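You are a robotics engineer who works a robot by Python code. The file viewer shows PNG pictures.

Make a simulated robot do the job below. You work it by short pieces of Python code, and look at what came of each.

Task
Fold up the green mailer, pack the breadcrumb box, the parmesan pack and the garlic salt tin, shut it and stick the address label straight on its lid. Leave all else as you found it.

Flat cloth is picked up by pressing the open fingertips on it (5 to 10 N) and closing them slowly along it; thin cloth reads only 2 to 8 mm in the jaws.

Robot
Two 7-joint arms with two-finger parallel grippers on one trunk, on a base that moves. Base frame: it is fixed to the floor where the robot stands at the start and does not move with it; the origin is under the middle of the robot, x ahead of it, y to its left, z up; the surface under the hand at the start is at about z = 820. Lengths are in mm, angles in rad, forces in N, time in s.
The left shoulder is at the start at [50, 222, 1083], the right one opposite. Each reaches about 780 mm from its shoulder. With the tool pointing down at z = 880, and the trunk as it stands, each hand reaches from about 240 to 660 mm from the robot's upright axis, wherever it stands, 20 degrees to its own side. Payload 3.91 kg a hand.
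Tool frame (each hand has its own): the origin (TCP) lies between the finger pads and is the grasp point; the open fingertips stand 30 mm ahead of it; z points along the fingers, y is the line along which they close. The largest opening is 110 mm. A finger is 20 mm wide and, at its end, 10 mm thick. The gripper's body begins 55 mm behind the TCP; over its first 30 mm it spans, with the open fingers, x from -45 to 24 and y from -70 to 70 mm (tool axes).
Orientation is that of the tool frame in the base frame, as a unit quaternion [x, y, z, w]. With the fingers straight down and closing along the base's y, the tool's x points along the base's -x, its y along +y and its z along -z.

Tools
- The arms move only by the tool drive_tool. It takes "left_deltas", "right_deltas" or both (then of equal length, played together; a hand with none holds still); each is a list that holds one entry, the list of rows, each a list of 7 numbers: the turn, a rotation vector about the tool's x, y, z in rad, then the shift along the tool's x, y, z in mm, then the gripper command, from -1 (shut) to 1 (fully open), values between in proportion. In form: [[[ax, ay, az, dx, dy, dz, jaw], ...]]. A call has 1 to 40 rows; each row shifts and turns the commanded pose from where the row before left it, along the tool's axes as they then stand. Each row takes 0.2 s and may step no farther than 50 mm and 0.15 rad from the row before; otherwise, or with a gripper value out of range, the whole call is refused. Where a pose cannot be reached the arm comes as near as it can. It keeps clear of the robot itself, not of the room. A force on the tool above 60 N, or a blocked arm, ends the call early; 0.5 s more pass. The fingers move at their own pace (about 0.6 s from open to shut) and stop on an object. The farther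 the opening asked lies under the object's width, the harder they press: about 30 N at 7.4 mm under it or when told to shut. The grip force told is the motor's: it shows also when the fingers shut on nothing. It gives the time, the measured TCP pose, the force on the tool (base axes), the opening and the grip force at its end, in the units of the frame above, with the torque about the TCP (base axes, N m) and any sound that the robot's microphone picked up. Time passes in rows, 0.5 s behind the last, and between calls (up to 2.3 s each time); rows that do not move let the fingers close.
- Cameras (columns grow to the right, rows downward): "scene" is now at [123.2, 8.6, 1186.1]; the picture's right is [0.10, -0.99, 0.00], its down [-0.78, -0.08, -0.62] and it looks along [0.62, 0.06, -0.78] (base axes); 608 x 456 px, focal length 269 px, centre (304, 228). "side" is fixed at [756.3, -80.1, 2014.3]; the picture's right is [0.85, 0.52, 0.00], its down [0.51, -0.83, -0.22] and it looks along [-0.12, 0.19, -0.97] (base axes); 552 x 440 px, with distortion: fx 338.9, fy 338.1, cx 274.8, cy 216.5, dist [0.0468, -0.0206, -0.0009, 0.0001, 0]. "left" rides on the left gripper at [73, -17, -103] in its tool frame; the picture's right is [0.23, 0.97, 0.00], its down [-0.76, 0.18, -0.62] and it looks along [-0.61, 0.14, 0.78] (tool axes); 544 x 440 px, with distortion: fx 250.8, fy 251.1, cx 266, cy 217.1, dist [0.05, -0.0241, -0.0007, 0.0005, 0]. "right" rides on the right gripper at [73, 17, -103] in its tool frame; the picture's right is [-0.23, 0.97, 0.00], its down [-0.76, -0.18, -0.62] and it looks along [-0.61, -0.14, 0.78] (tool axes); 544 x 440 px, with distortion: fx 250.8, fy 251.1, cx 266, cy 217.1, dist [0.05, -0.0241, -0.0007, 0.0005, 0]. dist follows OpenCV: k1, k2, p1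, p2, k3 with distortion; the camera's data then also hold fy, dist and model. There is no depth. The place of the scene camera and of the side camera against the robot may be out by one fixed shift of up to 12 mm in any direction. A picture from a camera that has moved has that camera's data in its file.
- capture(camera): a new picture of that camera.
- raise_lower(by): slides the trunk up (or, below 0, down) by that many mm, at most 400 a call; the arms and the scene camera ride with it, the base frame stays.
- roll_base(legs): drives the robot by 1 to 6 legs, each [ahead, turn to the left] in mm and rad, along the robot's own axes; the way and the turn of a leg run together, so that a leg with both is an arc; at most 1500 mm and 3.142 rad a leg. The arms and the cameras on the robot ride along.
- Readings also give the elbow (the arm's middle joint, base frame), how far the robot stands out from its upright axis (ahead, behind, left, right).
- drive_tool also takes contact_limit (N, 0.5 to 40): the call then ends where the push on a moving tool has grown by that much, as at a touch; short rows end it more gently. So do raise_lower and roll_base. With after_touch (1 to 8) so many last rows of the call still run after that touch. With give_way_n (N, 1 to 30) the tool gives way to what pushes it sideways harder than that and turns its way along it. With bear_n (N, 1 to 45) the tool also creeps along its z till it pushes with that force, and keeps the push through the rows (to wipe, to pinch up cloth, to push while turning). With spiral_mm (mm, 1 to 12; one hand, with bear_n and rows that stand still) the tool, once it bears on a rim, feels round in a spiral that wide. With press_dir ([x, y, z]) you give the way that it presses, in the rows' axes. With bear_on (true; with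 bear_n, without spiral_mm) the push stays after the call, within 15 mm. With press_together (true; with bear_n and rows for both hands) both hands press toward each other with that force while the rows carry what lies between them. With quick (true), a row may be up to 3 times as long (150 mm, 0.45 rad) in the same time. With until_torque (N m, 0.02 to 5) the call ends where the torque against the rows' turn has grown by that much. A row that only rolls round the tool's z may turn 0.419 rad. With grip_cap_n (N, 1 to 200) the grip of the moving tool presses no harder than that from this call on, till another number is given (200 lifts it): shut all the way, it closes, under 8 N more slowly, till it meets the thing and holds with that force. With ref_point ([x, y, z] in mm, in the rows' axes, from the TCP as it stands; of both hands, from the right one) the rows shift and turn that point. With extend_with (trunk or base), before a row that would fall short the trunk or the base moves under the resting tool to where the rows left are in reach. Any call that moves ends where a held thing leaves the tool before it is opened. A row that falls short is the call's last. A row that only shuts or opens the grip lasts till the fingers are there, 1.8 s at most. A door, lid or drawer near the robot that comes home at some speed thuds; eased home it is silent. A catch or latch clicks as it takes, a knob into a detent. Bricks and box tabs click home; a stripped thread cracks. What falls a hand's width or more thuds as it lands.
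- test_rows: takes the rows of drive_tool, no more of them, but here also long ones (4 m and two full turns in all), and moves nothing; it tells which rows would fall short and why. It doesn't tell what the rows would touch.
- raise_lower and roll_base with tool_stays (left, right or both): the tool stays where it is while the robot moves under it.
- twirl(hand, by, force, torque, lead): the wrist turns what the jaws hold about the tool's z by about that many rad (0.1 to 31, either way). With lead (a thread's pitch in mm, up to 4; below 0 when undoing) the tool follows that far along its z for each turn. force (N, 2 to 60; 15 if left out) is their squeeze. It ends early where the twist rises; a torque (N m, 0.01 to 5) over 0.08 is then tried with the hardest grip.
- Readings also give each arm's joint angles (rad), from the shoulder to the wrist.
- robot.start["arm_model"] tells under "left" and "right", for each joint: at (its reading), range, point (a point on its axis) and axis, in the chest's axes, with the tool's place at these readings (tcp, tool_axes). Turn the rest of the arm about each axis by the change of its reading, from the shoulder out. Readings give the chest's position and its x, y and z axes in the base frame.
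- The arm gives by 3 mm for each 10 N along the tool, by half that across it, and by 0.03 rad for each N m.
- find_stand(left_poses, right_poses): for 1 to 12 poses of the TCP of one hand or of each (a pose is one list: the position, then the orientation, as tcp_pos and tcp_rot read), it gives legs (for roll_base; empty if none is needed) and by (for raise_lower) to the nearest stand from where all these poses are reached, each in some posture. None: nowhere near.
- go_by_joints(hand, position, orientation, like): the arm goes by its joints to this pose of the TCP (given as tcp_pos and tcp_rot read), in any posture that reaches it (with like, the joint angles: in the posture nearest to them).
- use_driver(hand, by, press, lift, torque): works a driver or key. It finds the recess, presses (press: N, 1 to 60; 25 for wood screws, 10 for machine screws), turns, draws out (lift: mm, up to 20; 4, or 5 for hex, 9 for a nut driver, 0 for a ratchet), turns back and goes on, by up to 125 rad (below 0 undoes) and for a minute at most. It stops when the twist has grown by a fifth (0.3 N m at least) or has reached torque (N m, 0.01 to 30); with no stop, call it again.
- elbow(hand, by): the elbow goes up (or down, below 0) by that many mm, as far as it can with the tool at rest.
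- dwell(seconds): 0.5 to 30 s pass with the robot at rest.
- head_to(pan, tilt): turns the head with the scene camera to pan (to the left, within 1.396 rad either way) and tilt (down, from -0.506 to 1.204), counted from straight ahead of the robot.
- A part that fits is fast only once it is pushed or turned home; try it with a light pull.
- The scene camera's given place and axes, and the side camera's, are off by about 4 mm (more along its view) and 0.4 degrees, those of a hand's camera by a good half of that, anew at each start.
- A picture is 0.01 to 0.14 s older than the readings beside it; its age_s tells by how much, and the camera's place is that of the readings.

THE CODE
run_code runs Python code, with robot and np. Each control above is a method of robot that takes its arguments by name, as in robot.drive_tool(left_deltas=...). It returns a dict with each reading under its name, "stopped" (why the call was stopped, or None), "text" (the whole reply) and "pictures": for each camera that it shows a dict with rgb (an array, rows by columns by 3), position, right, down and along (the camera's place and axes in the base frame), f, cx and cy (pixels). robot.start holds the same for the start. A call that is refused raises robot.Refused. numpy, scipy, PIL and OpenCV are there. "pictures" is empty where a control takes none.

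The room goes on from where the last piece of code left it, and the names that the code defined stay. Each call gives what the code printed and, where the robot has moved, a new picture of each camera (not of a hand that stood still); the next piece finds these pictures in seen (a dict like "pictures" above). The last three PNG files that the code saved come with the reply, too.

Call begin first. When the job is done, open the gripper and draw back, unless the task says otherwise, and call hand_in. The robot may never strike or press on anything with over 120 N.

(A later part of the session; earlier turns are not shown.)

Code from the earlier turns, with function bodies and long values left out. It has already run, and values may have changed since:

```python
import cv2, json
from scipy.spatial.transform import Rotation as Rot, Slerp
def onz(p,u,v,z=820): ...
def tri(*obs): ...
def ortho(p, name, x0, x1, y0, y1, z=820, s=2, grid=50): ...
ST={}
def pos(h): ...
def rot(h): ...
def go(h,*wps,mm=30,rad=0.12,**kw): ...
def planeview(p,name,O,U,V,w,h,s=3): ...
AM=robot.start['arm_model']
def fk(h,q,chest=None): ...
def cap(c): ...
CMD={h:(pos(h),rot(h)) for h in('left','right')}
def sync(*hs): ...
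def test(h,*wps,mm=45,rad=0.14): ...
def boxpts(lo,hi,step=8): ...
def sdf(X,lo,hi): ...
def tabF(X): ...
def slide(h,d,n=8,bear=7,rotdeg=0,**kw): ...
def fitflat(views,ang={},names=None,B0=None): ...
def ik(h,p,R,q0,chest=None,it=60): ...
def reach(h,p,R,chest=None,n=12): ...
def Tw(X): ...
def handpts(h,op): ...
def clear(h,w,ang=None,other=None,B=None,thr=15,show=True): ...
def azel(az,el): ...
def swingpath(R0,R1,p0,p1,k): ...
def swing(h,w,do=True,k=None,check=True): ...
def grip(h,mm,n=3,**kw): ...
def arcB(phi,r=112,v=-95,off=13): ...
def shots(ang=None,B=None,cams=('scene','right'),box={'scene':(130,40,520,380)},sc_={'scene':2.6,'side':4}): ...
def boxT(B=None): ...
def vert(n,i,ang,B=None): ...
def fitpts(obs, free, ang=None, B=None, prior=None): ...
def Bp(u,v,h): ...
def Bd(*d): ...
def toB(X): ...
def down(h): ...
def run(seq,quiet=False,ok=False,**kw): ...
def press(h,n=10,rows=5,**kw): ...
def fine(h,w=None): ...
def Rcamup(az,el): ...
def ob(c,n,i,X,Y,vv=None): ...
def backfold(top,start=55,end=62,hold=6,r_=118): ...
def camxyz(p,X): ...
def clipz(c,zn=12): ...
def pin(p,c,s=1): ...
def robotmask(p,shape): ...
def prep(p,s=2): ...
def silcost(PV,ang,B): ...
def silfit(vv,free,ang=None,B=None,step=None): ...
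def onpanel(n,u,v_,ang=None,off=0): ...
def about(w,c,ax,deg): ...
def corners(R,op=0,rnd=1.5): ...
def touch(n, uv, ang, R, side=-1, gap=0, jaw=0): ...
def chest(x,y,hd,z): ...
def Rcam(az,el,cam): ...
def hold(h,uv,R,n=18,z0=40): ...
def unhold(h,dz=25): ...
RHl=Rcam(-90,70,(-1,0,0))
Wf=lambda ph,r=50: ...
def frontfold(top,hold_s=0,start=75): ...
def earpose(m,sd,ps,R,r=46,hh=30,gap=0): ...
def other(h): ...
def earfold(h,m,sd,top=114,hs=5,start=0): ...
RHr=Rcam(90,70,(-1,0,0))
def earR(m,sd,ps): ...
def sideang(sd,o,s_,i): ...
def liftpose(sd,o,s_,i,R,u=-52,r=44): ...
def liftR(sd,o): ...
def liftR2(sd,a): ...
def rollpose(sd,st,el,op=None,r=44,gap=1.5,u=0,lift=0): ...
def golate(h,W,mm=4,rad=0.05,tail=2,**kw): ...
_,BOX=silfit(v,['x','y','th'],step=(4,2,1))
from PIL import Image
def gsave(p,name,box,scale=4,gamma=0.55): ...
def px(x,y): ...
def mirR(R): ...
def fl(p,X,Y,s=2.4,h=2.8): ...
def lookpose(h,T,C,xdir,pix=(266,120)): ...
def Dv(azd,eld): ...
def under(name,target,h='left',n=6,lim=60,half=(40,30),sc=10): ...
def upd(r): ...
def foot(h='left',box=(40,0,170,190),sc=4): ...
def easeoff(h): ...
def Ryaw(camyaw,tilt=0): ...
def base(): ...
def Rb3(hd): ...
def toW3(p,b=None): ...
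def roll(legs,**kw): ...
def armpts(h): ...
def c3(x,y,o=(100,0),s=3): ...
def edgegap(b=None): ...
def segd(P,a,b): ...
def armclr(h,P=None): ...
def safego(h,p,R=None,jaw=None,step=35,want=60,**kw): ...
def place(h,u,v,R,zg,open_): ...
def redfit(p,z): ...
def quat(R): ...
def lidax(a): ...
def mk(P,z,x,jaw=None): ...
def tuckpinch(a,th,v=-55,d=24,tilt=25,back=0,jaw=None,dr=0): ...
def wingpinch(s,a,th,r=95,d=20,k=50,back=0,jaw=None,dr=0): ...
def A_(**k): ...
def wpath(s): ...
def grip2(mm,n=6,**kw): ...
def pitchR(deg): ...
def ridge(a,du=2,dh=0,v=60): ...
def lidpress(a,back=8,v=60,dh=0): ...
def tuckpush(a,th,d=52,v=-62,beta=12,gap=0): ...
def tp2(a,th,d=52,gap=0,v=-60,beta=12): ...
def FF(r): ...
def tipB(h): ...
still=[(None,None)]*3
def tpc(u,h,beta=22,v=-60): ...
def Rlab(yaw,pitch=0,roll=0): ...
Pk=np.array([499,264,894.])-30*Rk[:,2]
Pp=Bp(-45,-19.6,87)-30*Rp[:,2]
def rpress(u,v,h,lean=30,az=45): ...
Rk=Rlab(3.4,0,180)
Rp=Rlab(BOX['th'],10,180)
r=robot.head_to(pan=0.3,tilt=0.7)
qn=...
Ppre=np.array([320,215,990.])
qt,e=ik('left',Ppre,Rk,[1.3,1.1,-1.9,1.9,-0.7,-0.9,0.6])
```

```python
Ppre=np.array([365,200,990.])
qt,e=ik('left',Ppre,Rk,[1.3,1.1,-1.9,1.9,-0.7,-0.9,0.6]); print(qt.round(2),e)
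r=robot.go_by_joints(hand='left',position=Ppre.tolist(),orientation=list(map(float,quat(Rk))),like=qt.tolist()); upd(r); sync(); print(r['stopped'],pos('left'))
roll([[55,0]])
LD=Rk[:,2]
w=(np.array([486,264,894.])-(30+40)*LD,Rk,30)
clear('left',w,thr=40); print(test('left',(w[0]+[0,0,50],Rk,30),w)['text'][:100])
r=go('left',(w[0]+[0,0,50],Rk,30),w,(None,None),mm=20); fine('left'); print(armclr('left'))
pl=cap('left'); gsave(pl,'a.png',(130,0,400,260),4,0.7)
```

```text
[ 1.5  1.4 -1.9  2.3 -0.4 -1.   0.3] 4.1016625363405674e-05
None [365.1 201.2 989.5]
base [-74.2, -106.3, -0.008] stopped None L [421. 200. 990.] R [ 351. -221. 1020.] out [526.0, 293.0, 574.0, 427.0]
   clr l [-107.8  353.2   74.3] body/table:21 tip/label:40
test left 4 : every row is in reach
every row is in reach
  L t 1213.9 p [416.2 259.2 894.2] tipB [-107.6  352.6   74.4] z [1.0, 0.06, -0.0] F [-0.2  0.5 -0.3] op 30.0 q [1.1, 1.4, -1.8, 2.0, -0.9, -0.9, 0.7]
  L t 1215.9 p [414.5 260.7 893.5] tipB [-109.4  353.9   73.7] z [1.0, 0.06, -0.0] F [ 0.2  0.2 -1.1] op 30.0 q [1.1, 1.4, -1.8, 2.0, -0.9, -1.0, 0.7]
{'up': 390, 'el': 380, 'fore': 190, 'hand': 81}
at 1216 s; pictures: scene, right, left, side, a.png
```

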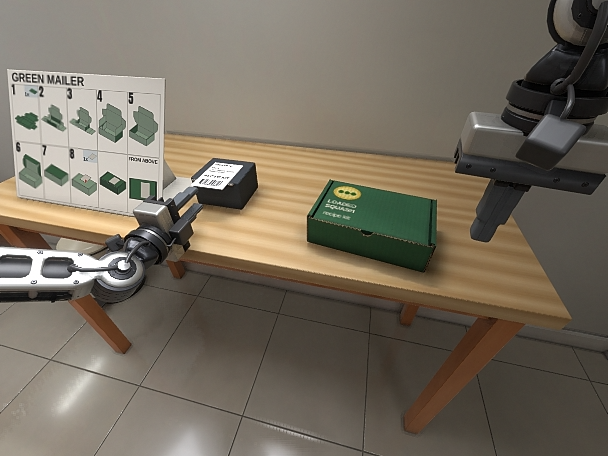

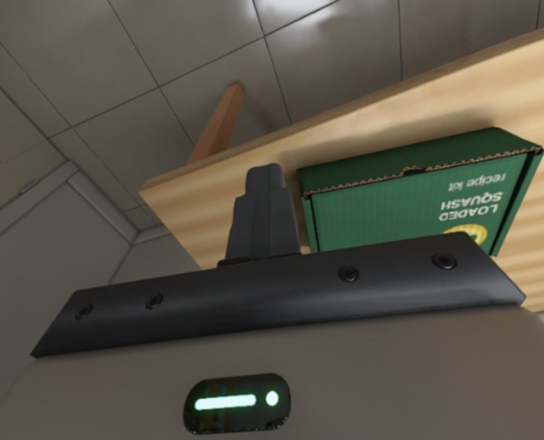

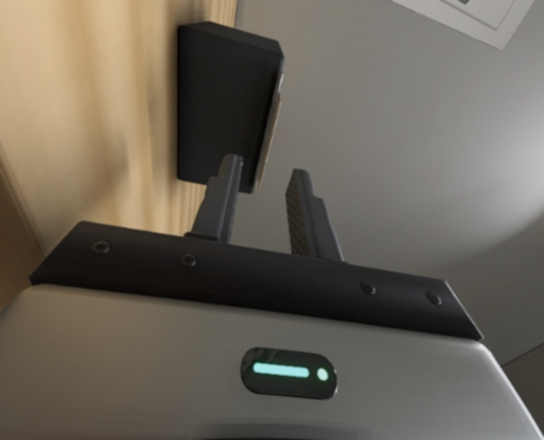

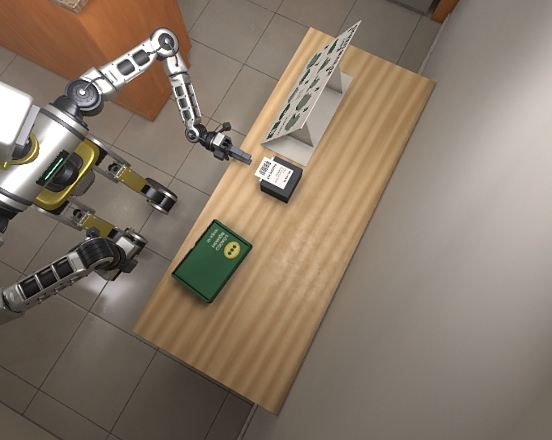

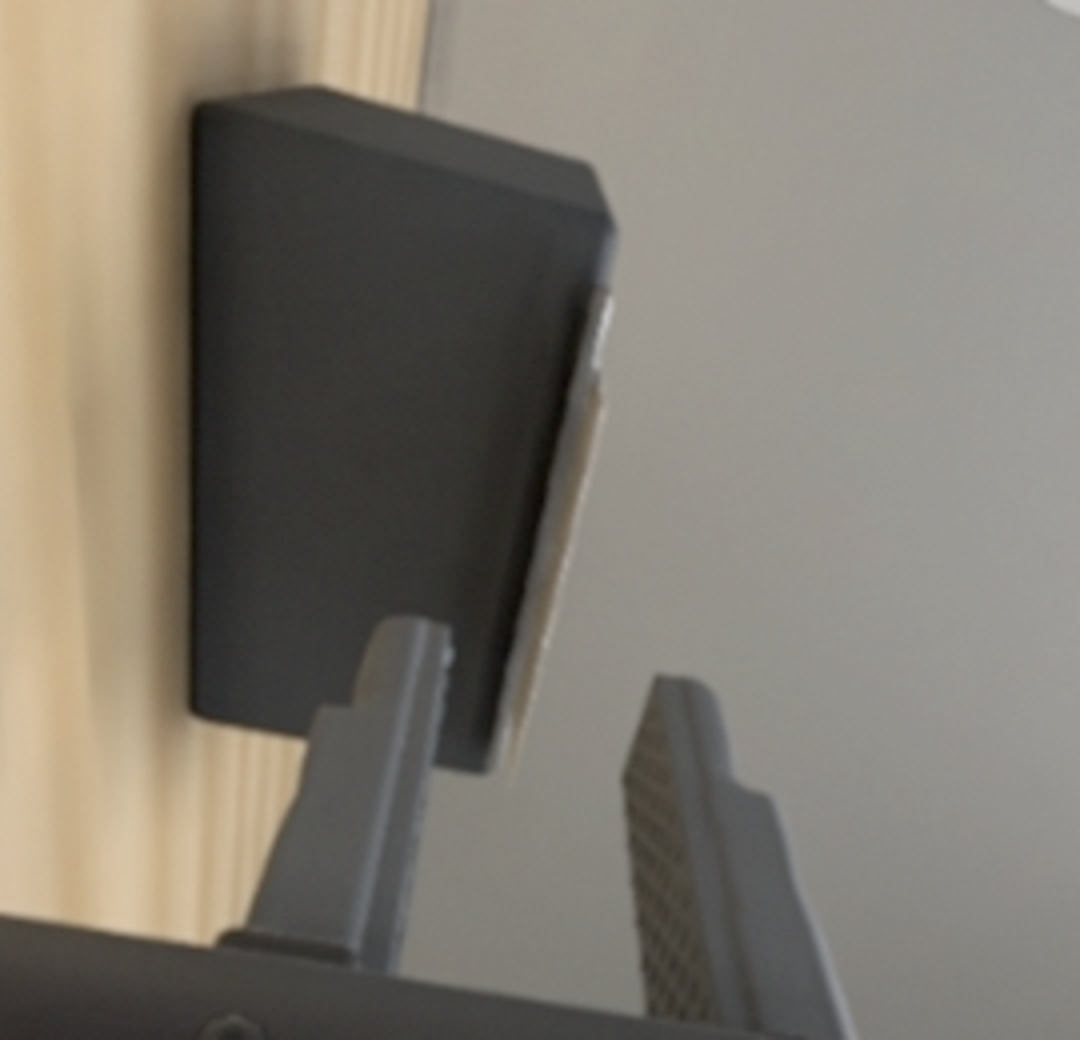

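```python
pA=pl
w0=CMD['left']
r=go('left',(w0[0]+[0,0,75],Rk,70),(None,None),(None,None),mm=20)
pB=cap('left'); gsave(pB,'a.png',(130,0,400,260),4,0.9)
```

```text
L t 1217.2 p [414.7 259.3 967.8] tipB [-109.1  352.5  148.3] z [1.0, 0.06, 0.01] F [-0.3 -0.2 -0.2] op 70.0 q [1.2, 1.5, -1.7, 2.2, -0.6, -0.8, 0.5]
at 1217 s; pictures: scene, left, side, a.png
```

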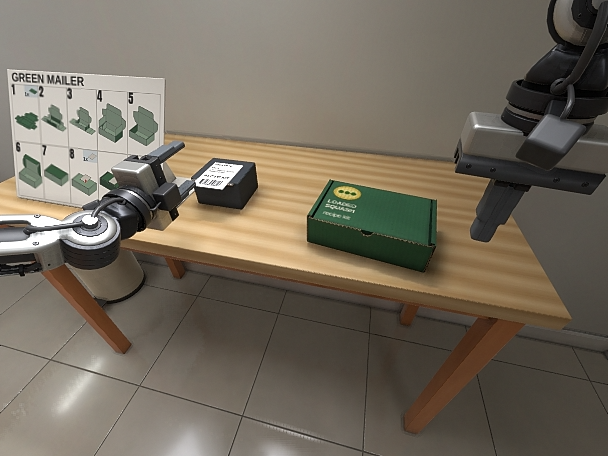

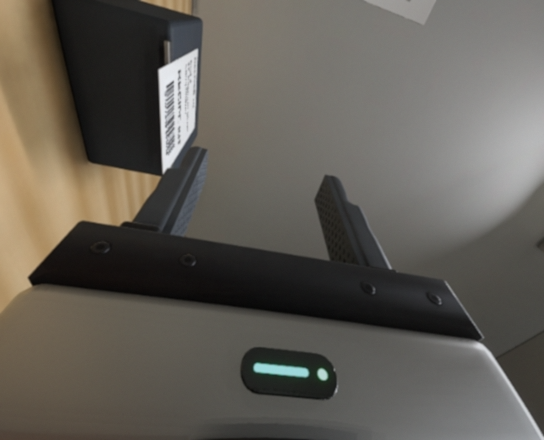

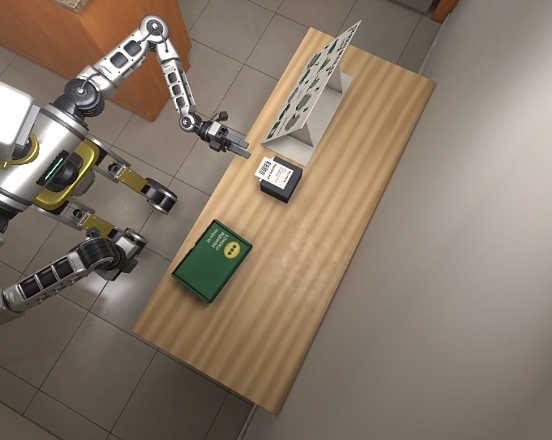

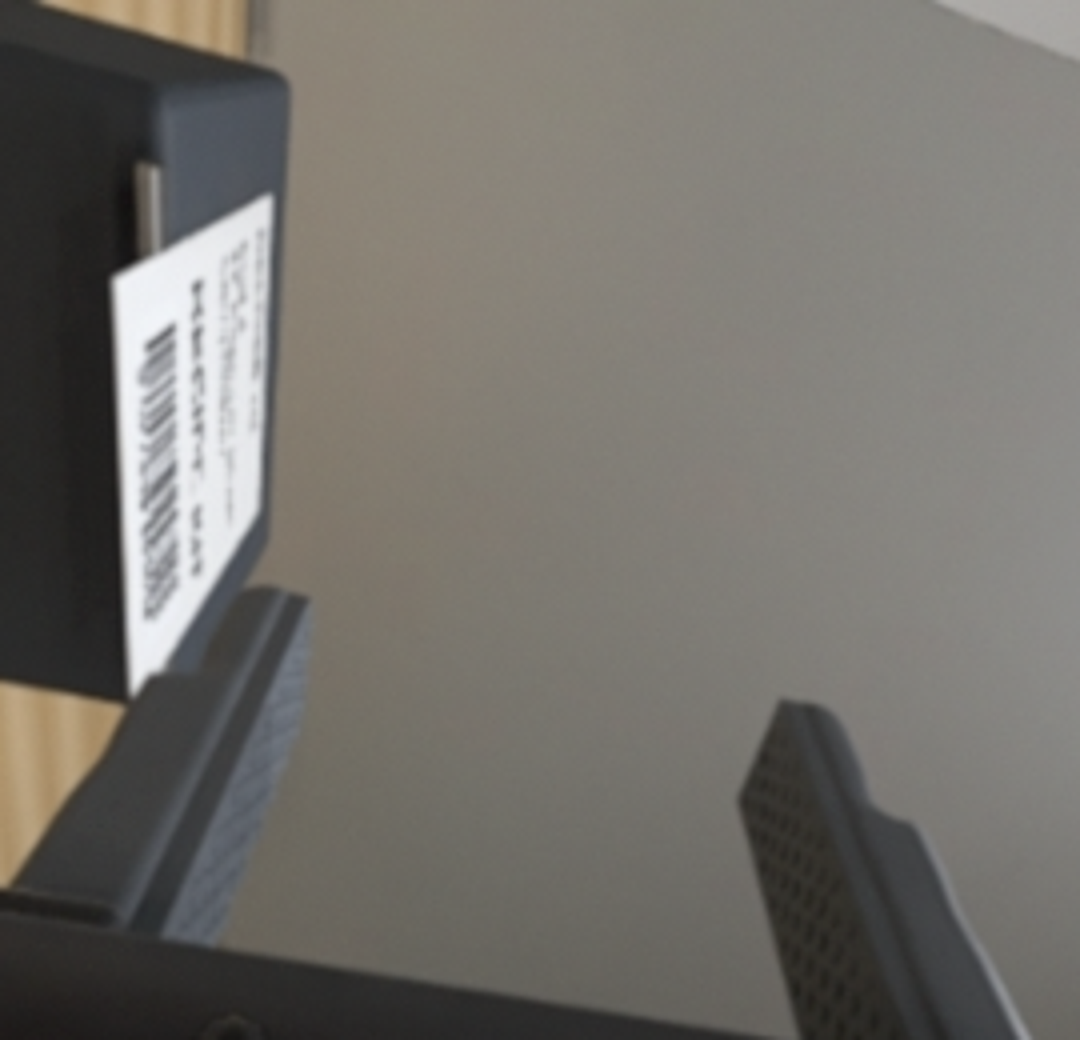

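```python
def px(x,y,o=(130,0),s=4): return (o[0]+(x+0.5)/s-0.5,o[1]+(y+0.5)/s-0.5)
FLc=tri((pA,*px(605,400)),(pB,*px(111,276))); FRc=tri((pA,*px(513,785)),(pB,*px(131,706))); bar=tri((pA,*px(608,293)),(pB,*px(142,162)))
print(FLc,FRc,bar)
for z in (FLc[0][2],):
    print([np.round(onz(pB,*px(*q),z),1) for q in ((111,276),(274,194),(261,508),(131,706))])
ortho(pB,'a.png',460,660,180,350,z=FLc[0][2],s=5,grid=20)
```

```text
(array([481.2, 299.1, 894.9]), [0.9, 0.9]) (array([484. , 224.6, 895.3]), [0.1, 0.1]) (array([502.4, 312.1, 893.5]), [0.5, 0.5])
[array([481. , 298.2, 894.9]), array([605.5, 303.6, 894.9]), array([609. , 226.2, 894.9]), array([485.3, 223.7, 894.9])]
at 1217 s; pictures: a.png
```

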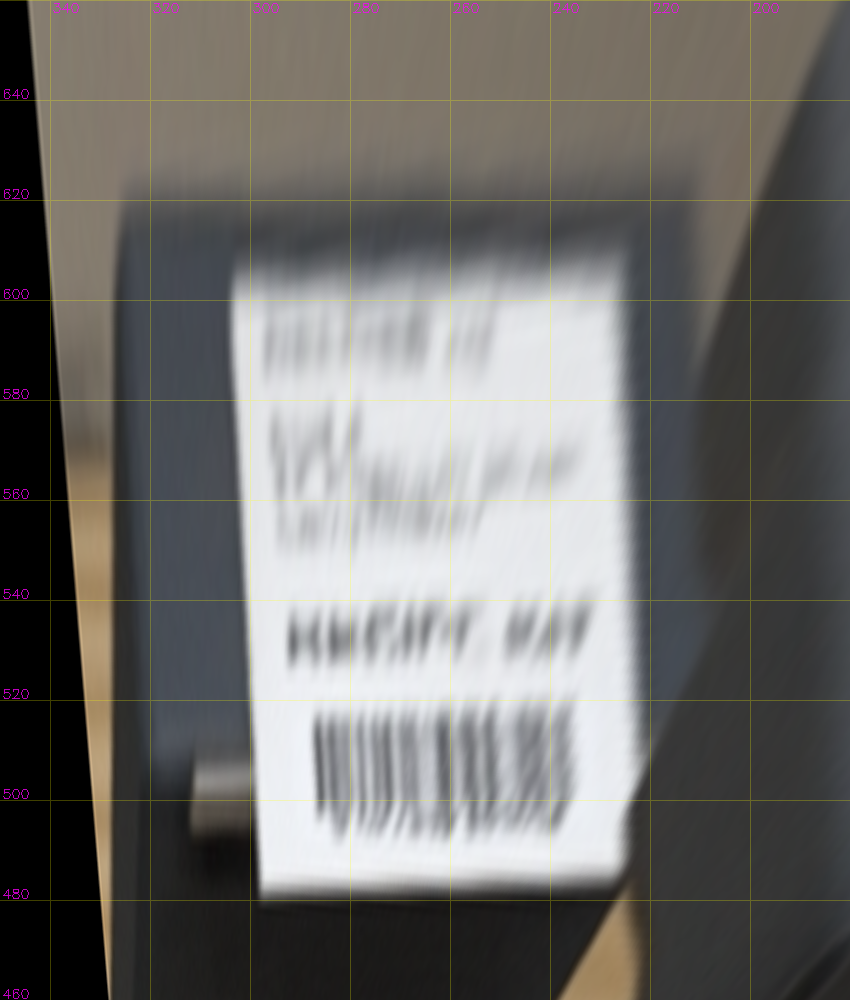

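```python
Rk=Rlab(3.0,0,180); LD=Rk[:,2]; LE=np.array([483,262.5,895.])
r=go('left',(LE-(30+20)*LD,Rk,18),(None,None),mm=15); fine('left')
r=go('left',(LE-(30-14)*LD,Rk,18),(None,None),mm=5,contact_limit=4); fine('left')
print((pos('left')+30*rot('left')[:,2]-LE).round(1),rot('left').round(3).tolist())
pC=cap('left'); gsave(pC,'a.png',(190,70,350,260),6,0.7)
ps=cap('scene'); gsave(ps,'b.png',(130,130,290,250),6,1)
```

```text
L t 1218.9 p [432.5 258.5 894.9] tipB [-91.3 353.1  75.4] z [1.0, 0.05, 0.01] F [0.4 0.2 0.2] op 18.5 q [1.1, 1.3, -1.8, 2.0, -0.9, -0.9, 0.7]
  L t 1220.3 p [433.8 262.1 895.3] tipB [-90.3 356.9  75.5] z [1.0, 0.05, -0.0] F [ 0.3 -0.3 -0.4] op 18.5 q [1.1, 1.4, -1.8, 2.0, -0.9, -0.9, 0.7]
  L t 1222.2 p [467.3 263.8 895.4] tipB [-57.1 361.6  75.6] z [1.0, 0.05, -0.0] F [-0.3  0.4  0.1] op 18.5 q [1.1, 1.3, -1.7, 1.8, -0.8, -0.8, 0.7]
  L t 1223.1 p [467.8 261.3 894.8] tipB [-56.4 359.   75.3] z [1.0, 0.05, 0.01] F [-0.3  0.4  0.2] op 18.5 q [1.1, 1.3, -1.7, 1.8, -0.8, -0.9, 0.7]
[14.8  0.3 -0. ] [[-0.051, -0.005, 0.999], [0.999, -0.001, 0.051], [0.001, 1.0, 0.005]]
at 1223 s; pictures: scene, left, side, a.png, b.png
```

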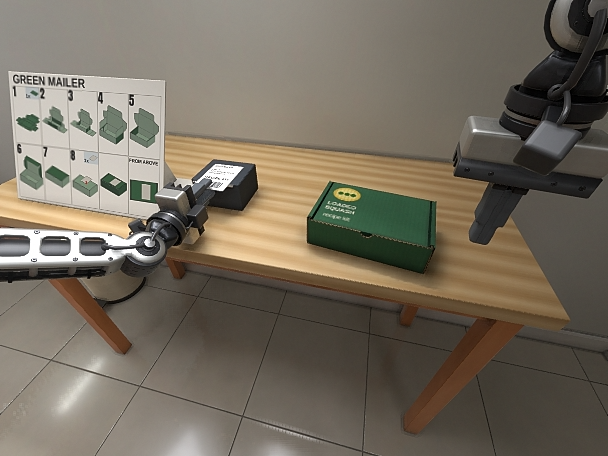

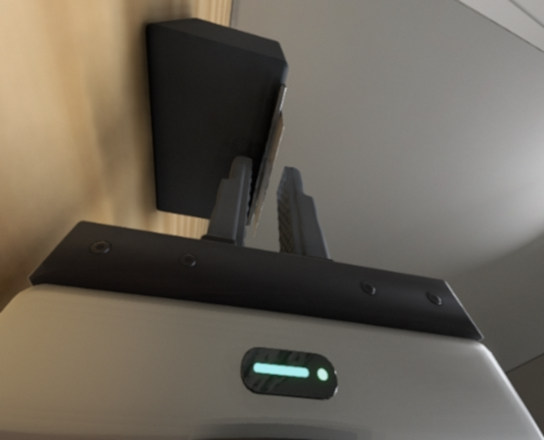

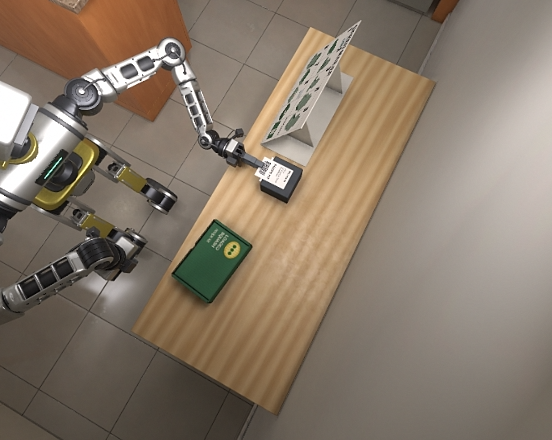

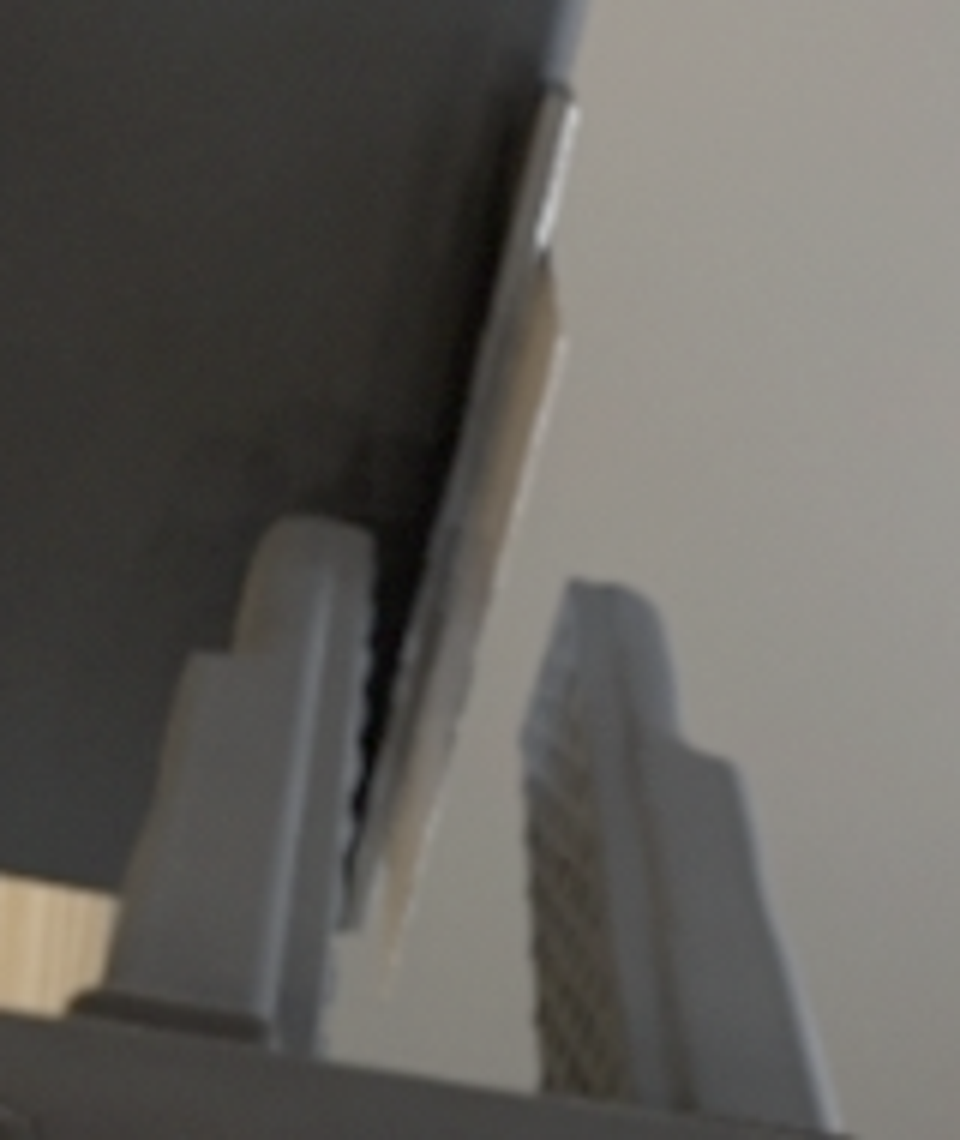

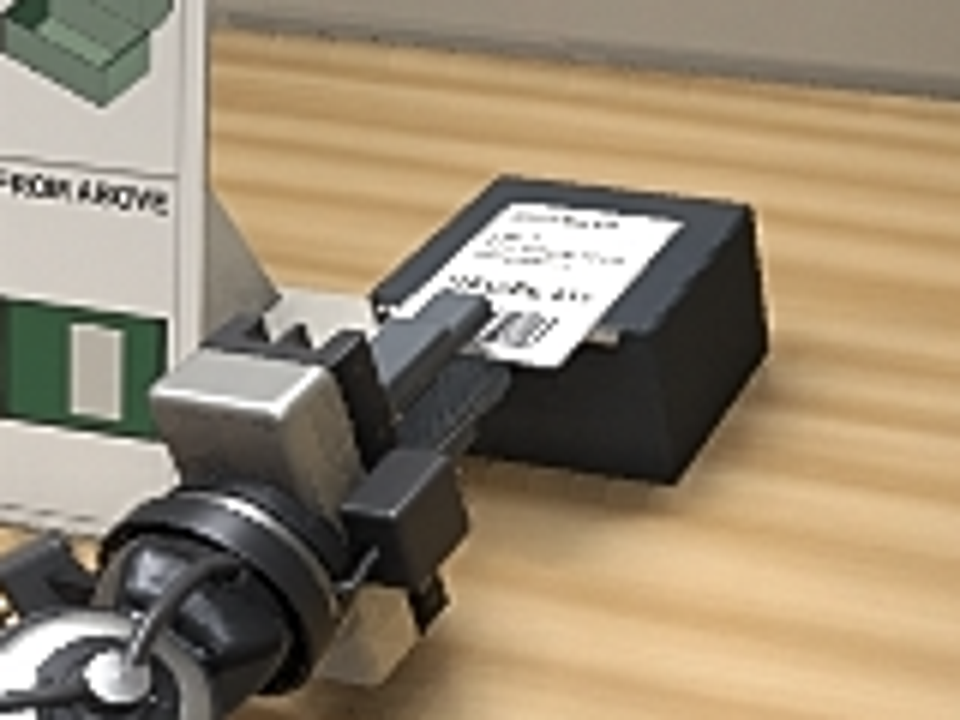

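```python
r=grip('left',6,n=4,quiet=True); print(FF(r),r['left_finger_force'])
r=grip('left',0,n=6,quiet=True); print(FF(r),r['left_finger_force'],[ (k,r[k]) for k in r if 'left' in k and ('open' in k or 'torque' in k)])
P1=CMD['left'][0].copy()
for dz in (3,6):
    r=go('left',(P1+[0,0,dz],None),*still,mm=1.5,quiet=True); print(dz,(pos('left')-P1).round(1),FF(r),[ (k,r[k]) for k in r if 'left' in k and ('open' in k or 'torque' in k)])
pC=cap('left'); gsave(pC,'a.png',(190,70,350,260),6,0.7)
ps=cap('scene'); gsave(ps,'b.png',(130,130,290,250),6,1)
```

```text
('FL', array([ 0. ,  0. , -0.2]), 'FR', array([-0.2,  0. , -0.2])) 0.1
('FL', array([ 0. , -0. ,  2.2]), 'FR', array([ 0., -0.,  0.])) 28.1 [('left_wrist_torque', [-0.01, -0.01, -0.03]), ('left_opening', 0.0)]
3 [ 0.6 -0.9  1.9] ('FL', array([ 0.2, -0.2,  0.2]), 'FR', array([ 0.1, -0.3,  0.2])) [('left_wrist_torque', [0.01, 0.0, -0.04]), ('left_opening', 0.0)]
6 [ 1.3 -1.2  5.3] ('FL', array([ 0.1, -0.2,  0. ]), 'FR', array([-0. ,  0.2,  0.1])) [('left_wrist_torque', [0.01, 0.0, -0.02]), ('left_opening', 0.0)]
at 1228 s; pictures: scene, left, side, a.png, b.png
```

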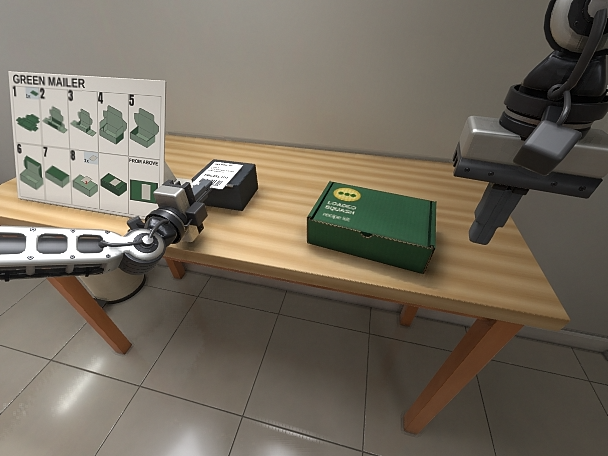

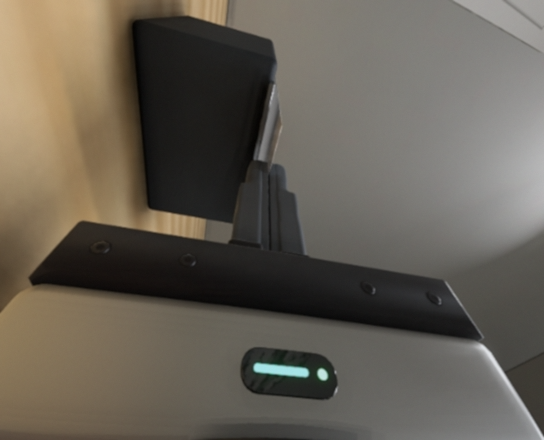

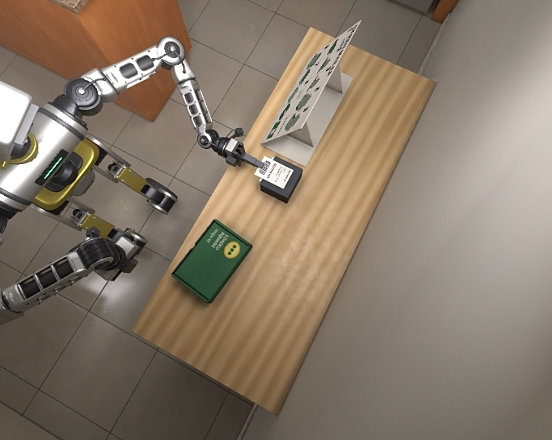

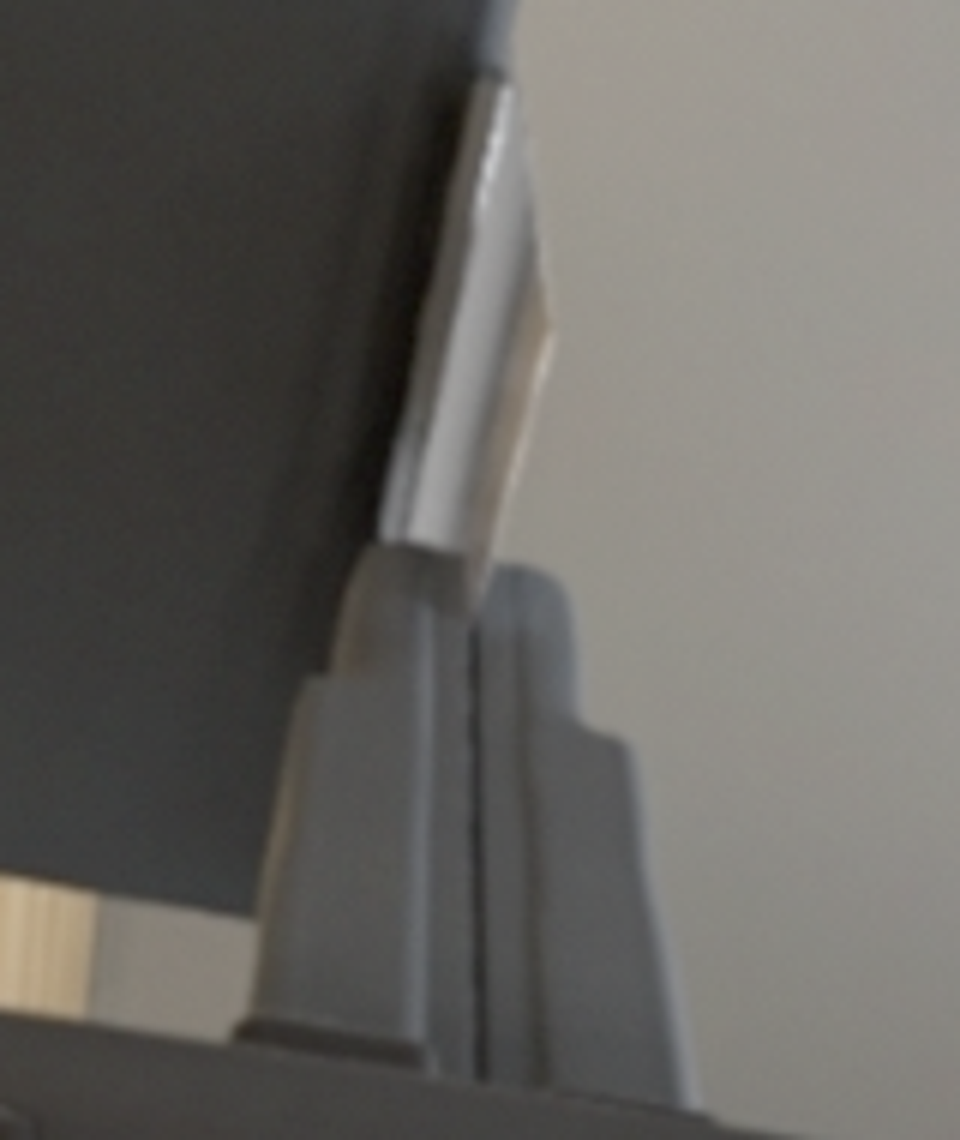

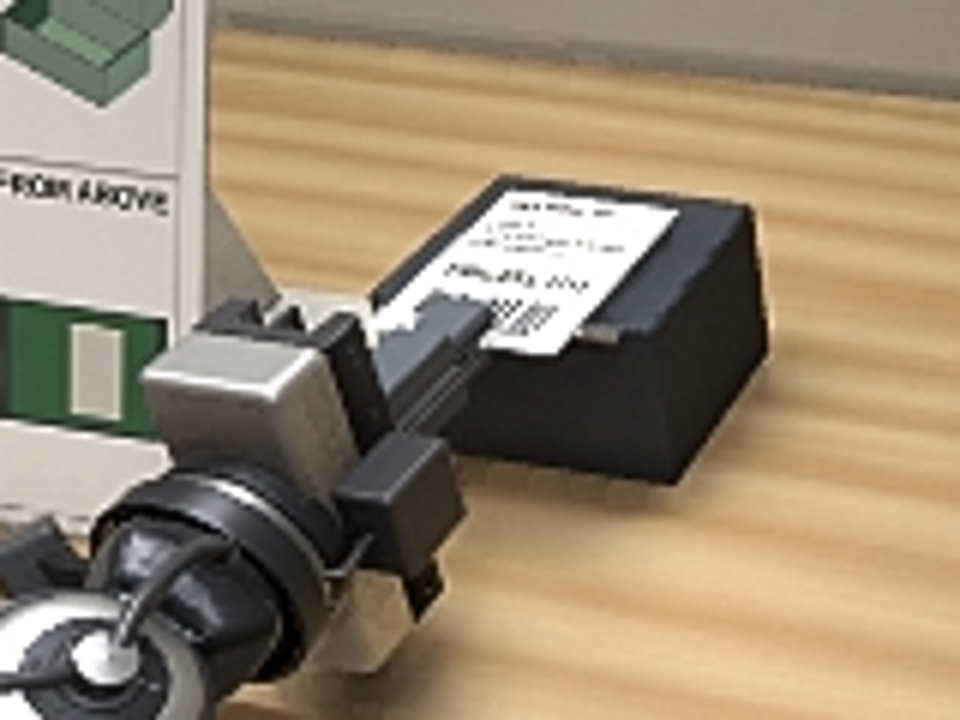

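```python
r=go('left',(P1+[0,0,55],None),mm=10)
def labpose(u=0,v=-19.6,hfar=68.5+45,pitch=0,dyaw=0,G=(14.8,0.)):
    "left pose that puts the label's far edge (middle) at height hfar, label centre to end at (u,v)"
    R=Rlab(BOX['th']+dyaw,pitch,180)
    far=Bp(u+57,v,hfar); t=far-(114-G[0])*R[:,2]-G[1]*R[:,0]
    return (t-30*R[:,2],R,0)
wl=labpose()
wr=rpress(0,-75,150,lean=35,az=55)
print(test('left',((455,120,950),Rlab(0,0,180)),wl)['text'][:100])
clear('right',wr,other=wl,thr=50)
r=go('right',((400,-260,1030),None),mm=25)
r=go('left',((455,120,950),Rlab(0,0,180)),wl,mm=20)
r=robot.head_to(pan=0.0,tilt=0.65); upd(r)
swing('right',wr,do=False)
```

```text
L t 1229.5 p [467.7 260.8 950.2] tipB [-56.4 358.6 130.6] z [1.0, 0.05, 0.0] F [-0.4 -0.2  0.4] op 0.0 q [1.2, 1.4, -1.7, 2.0, -0.7, -0.8, 0.6]
test left 10 : every row is in reach
every row is in reach
   clr r [  0. -75. 150.] 
  R t 1230.5 p [ 398.3 -263.2 1029. ] tipB [-108.8 -173.7  179.3] z [-0.0, 0.0, -1.0] F [-0.1  0.4  0.4] op 0.1 q [2.0, 0.6, -1.8, 1.5, -1.2, 1.6, -2.1]
   off target right [-1.7 -3.2 -1. ] deg 0.2
  L t 1234.9 p [ 446.3 -111.8  933.3] tipB [-44.3 -18.7 113.8] z [1.0, -0.09, 0.01] F [-0.2  0.3 -0.7] op 0.0 q [1.2, 0.3, -1.7, 1.9, -0.4, -1.5, 0.2]
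at 1236 s; pictures: scene, right, left, side
```

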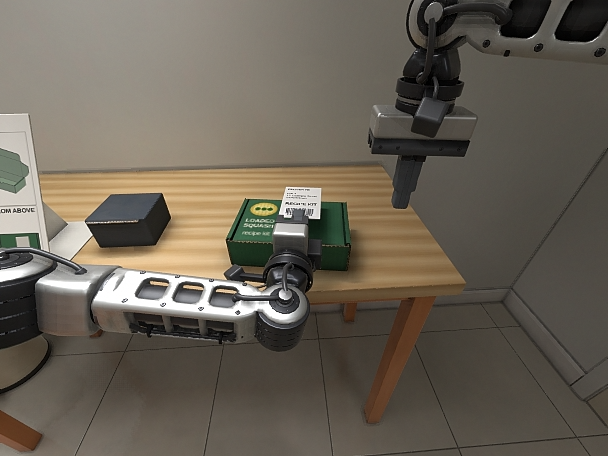

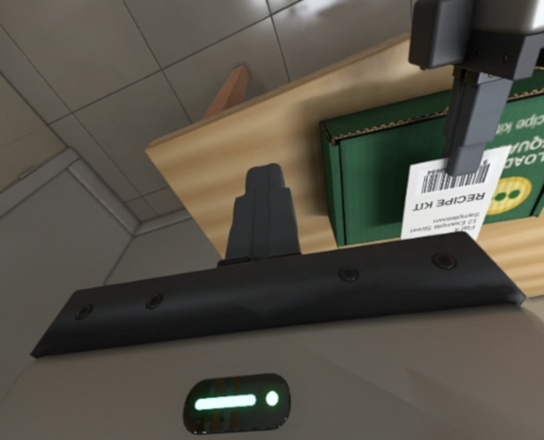

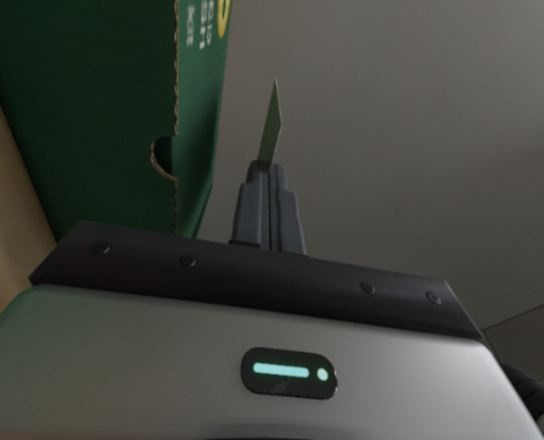

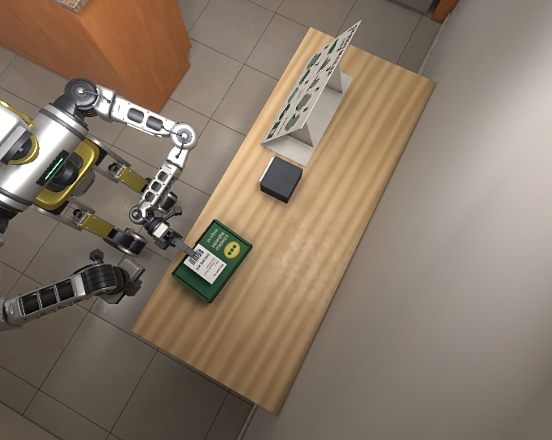

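```python
wr=rpress(-15,-95,150,lean=35,az=55)
swing('right',wr); fine('right')
pR=cap('right'); gsave(pR,'a.png',(60,0,480,260),2.5,0.6)
```

```text
R t 1239.8 p [ 487.4 -206.2  993.6] tipB [-15.1 -94.9 149.4] z [0.37, 0.44, -0.82] F [ 0.4  0.8 -0.7] op 0.1 q [2.0, 0.6, -1.9, 1.5, -1.2, 0.8, -0.1]
  R t 1240.8 p [ 486.7 -206.9  995. ] tipB [-15.8 -95.7 150.7] z [0.37, 0.44, -0.82] F [0.1 0.6 0.2] op 0.1 q [2.0, 0.6, -1.9, 1.5, -1.2, 0.8, -0.1]
at 1241 s; pictures: scene, right, side, a.png
```

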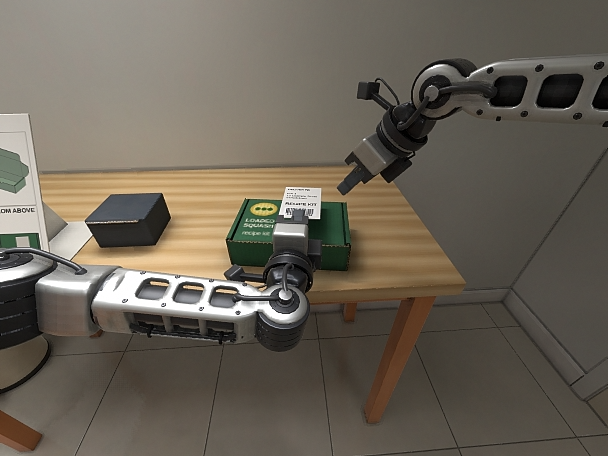

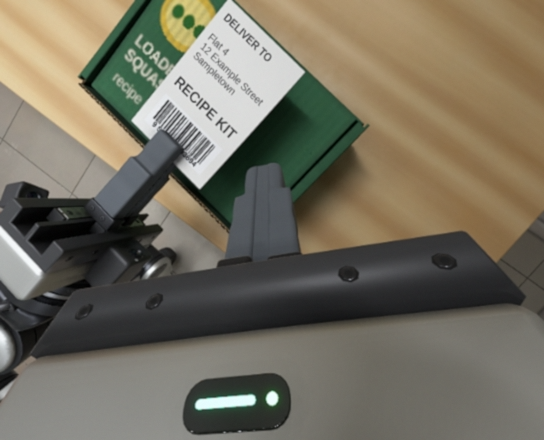

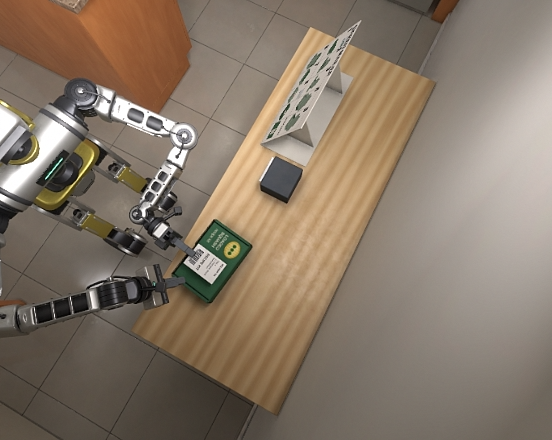

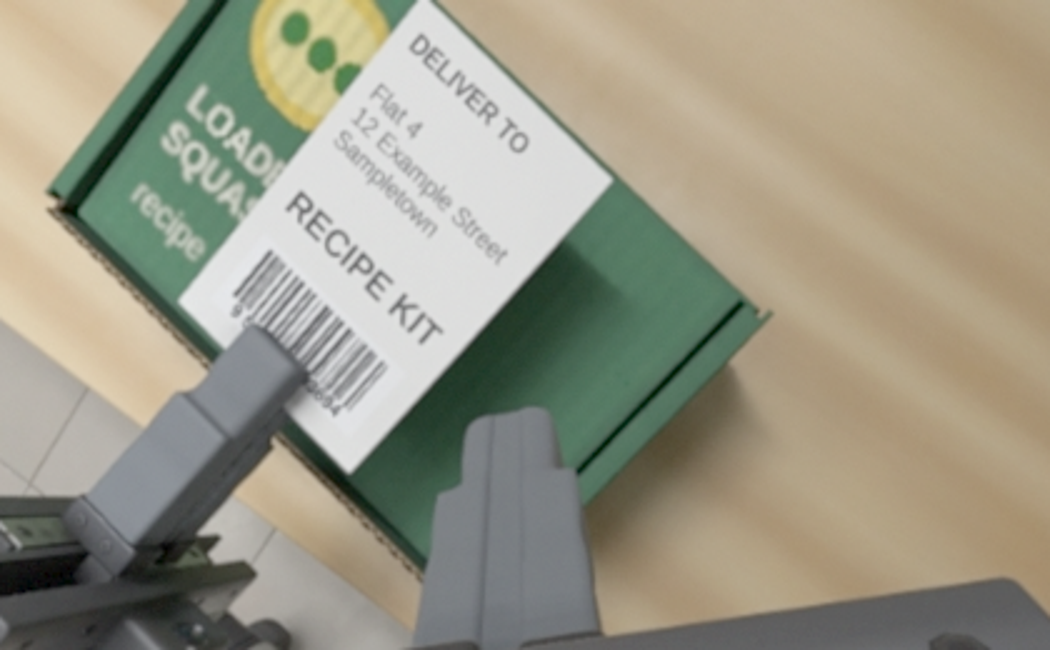

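```python
wr=rpress(-12,-92,185,lean=40,az=62)
print(test('right',wr)['text'][:100])
go('right',wr,(None,None),(None,None),mm=20); 
def bview(p,name,h,s=4,extra=True):
    im=np.ascontiguousarray(planeview(p,None,Bp(95,135,h),Bd(0,-1,0),Bd(-1,0,0),270,190,s=s))
    def q(u,v): return (int(round((135-v)*s)),int(round((95-u)*s)))
    if extra:
        cv2.rectangle(im,q(75.2,117),q(-75.2,-117),(255,60,255),1); cv2.rectangle(im,q(57,18.4),q(-57,-57.6),(255,0,0),1)
    Image.fromarray(im).save(name); return im
pR=cap('right'); bview(pR,'a.png',70); bview(pR,'b.png',tipB('left')[2]); print(tipB('left'))
```

```text
test right 2 : every row is in reach
every row is in reach
  R t 1241.7 p [ 490.1 -206.5 1031.3] tipB [-13.1 -92.2 188.6] z [0.35, 0.54, -0.77] F [0.4 0.6 0.1] op 0.1 q [1.9, 0.7, -1.8, 1.5, -1.1, 0.9, -0.3]
   off target right [-1.2  0.   3.6] deg 0.3
[-44.3 -18.8 113.4]
at 1242 s; pictures: scene, right, side, a.png, b.png
```

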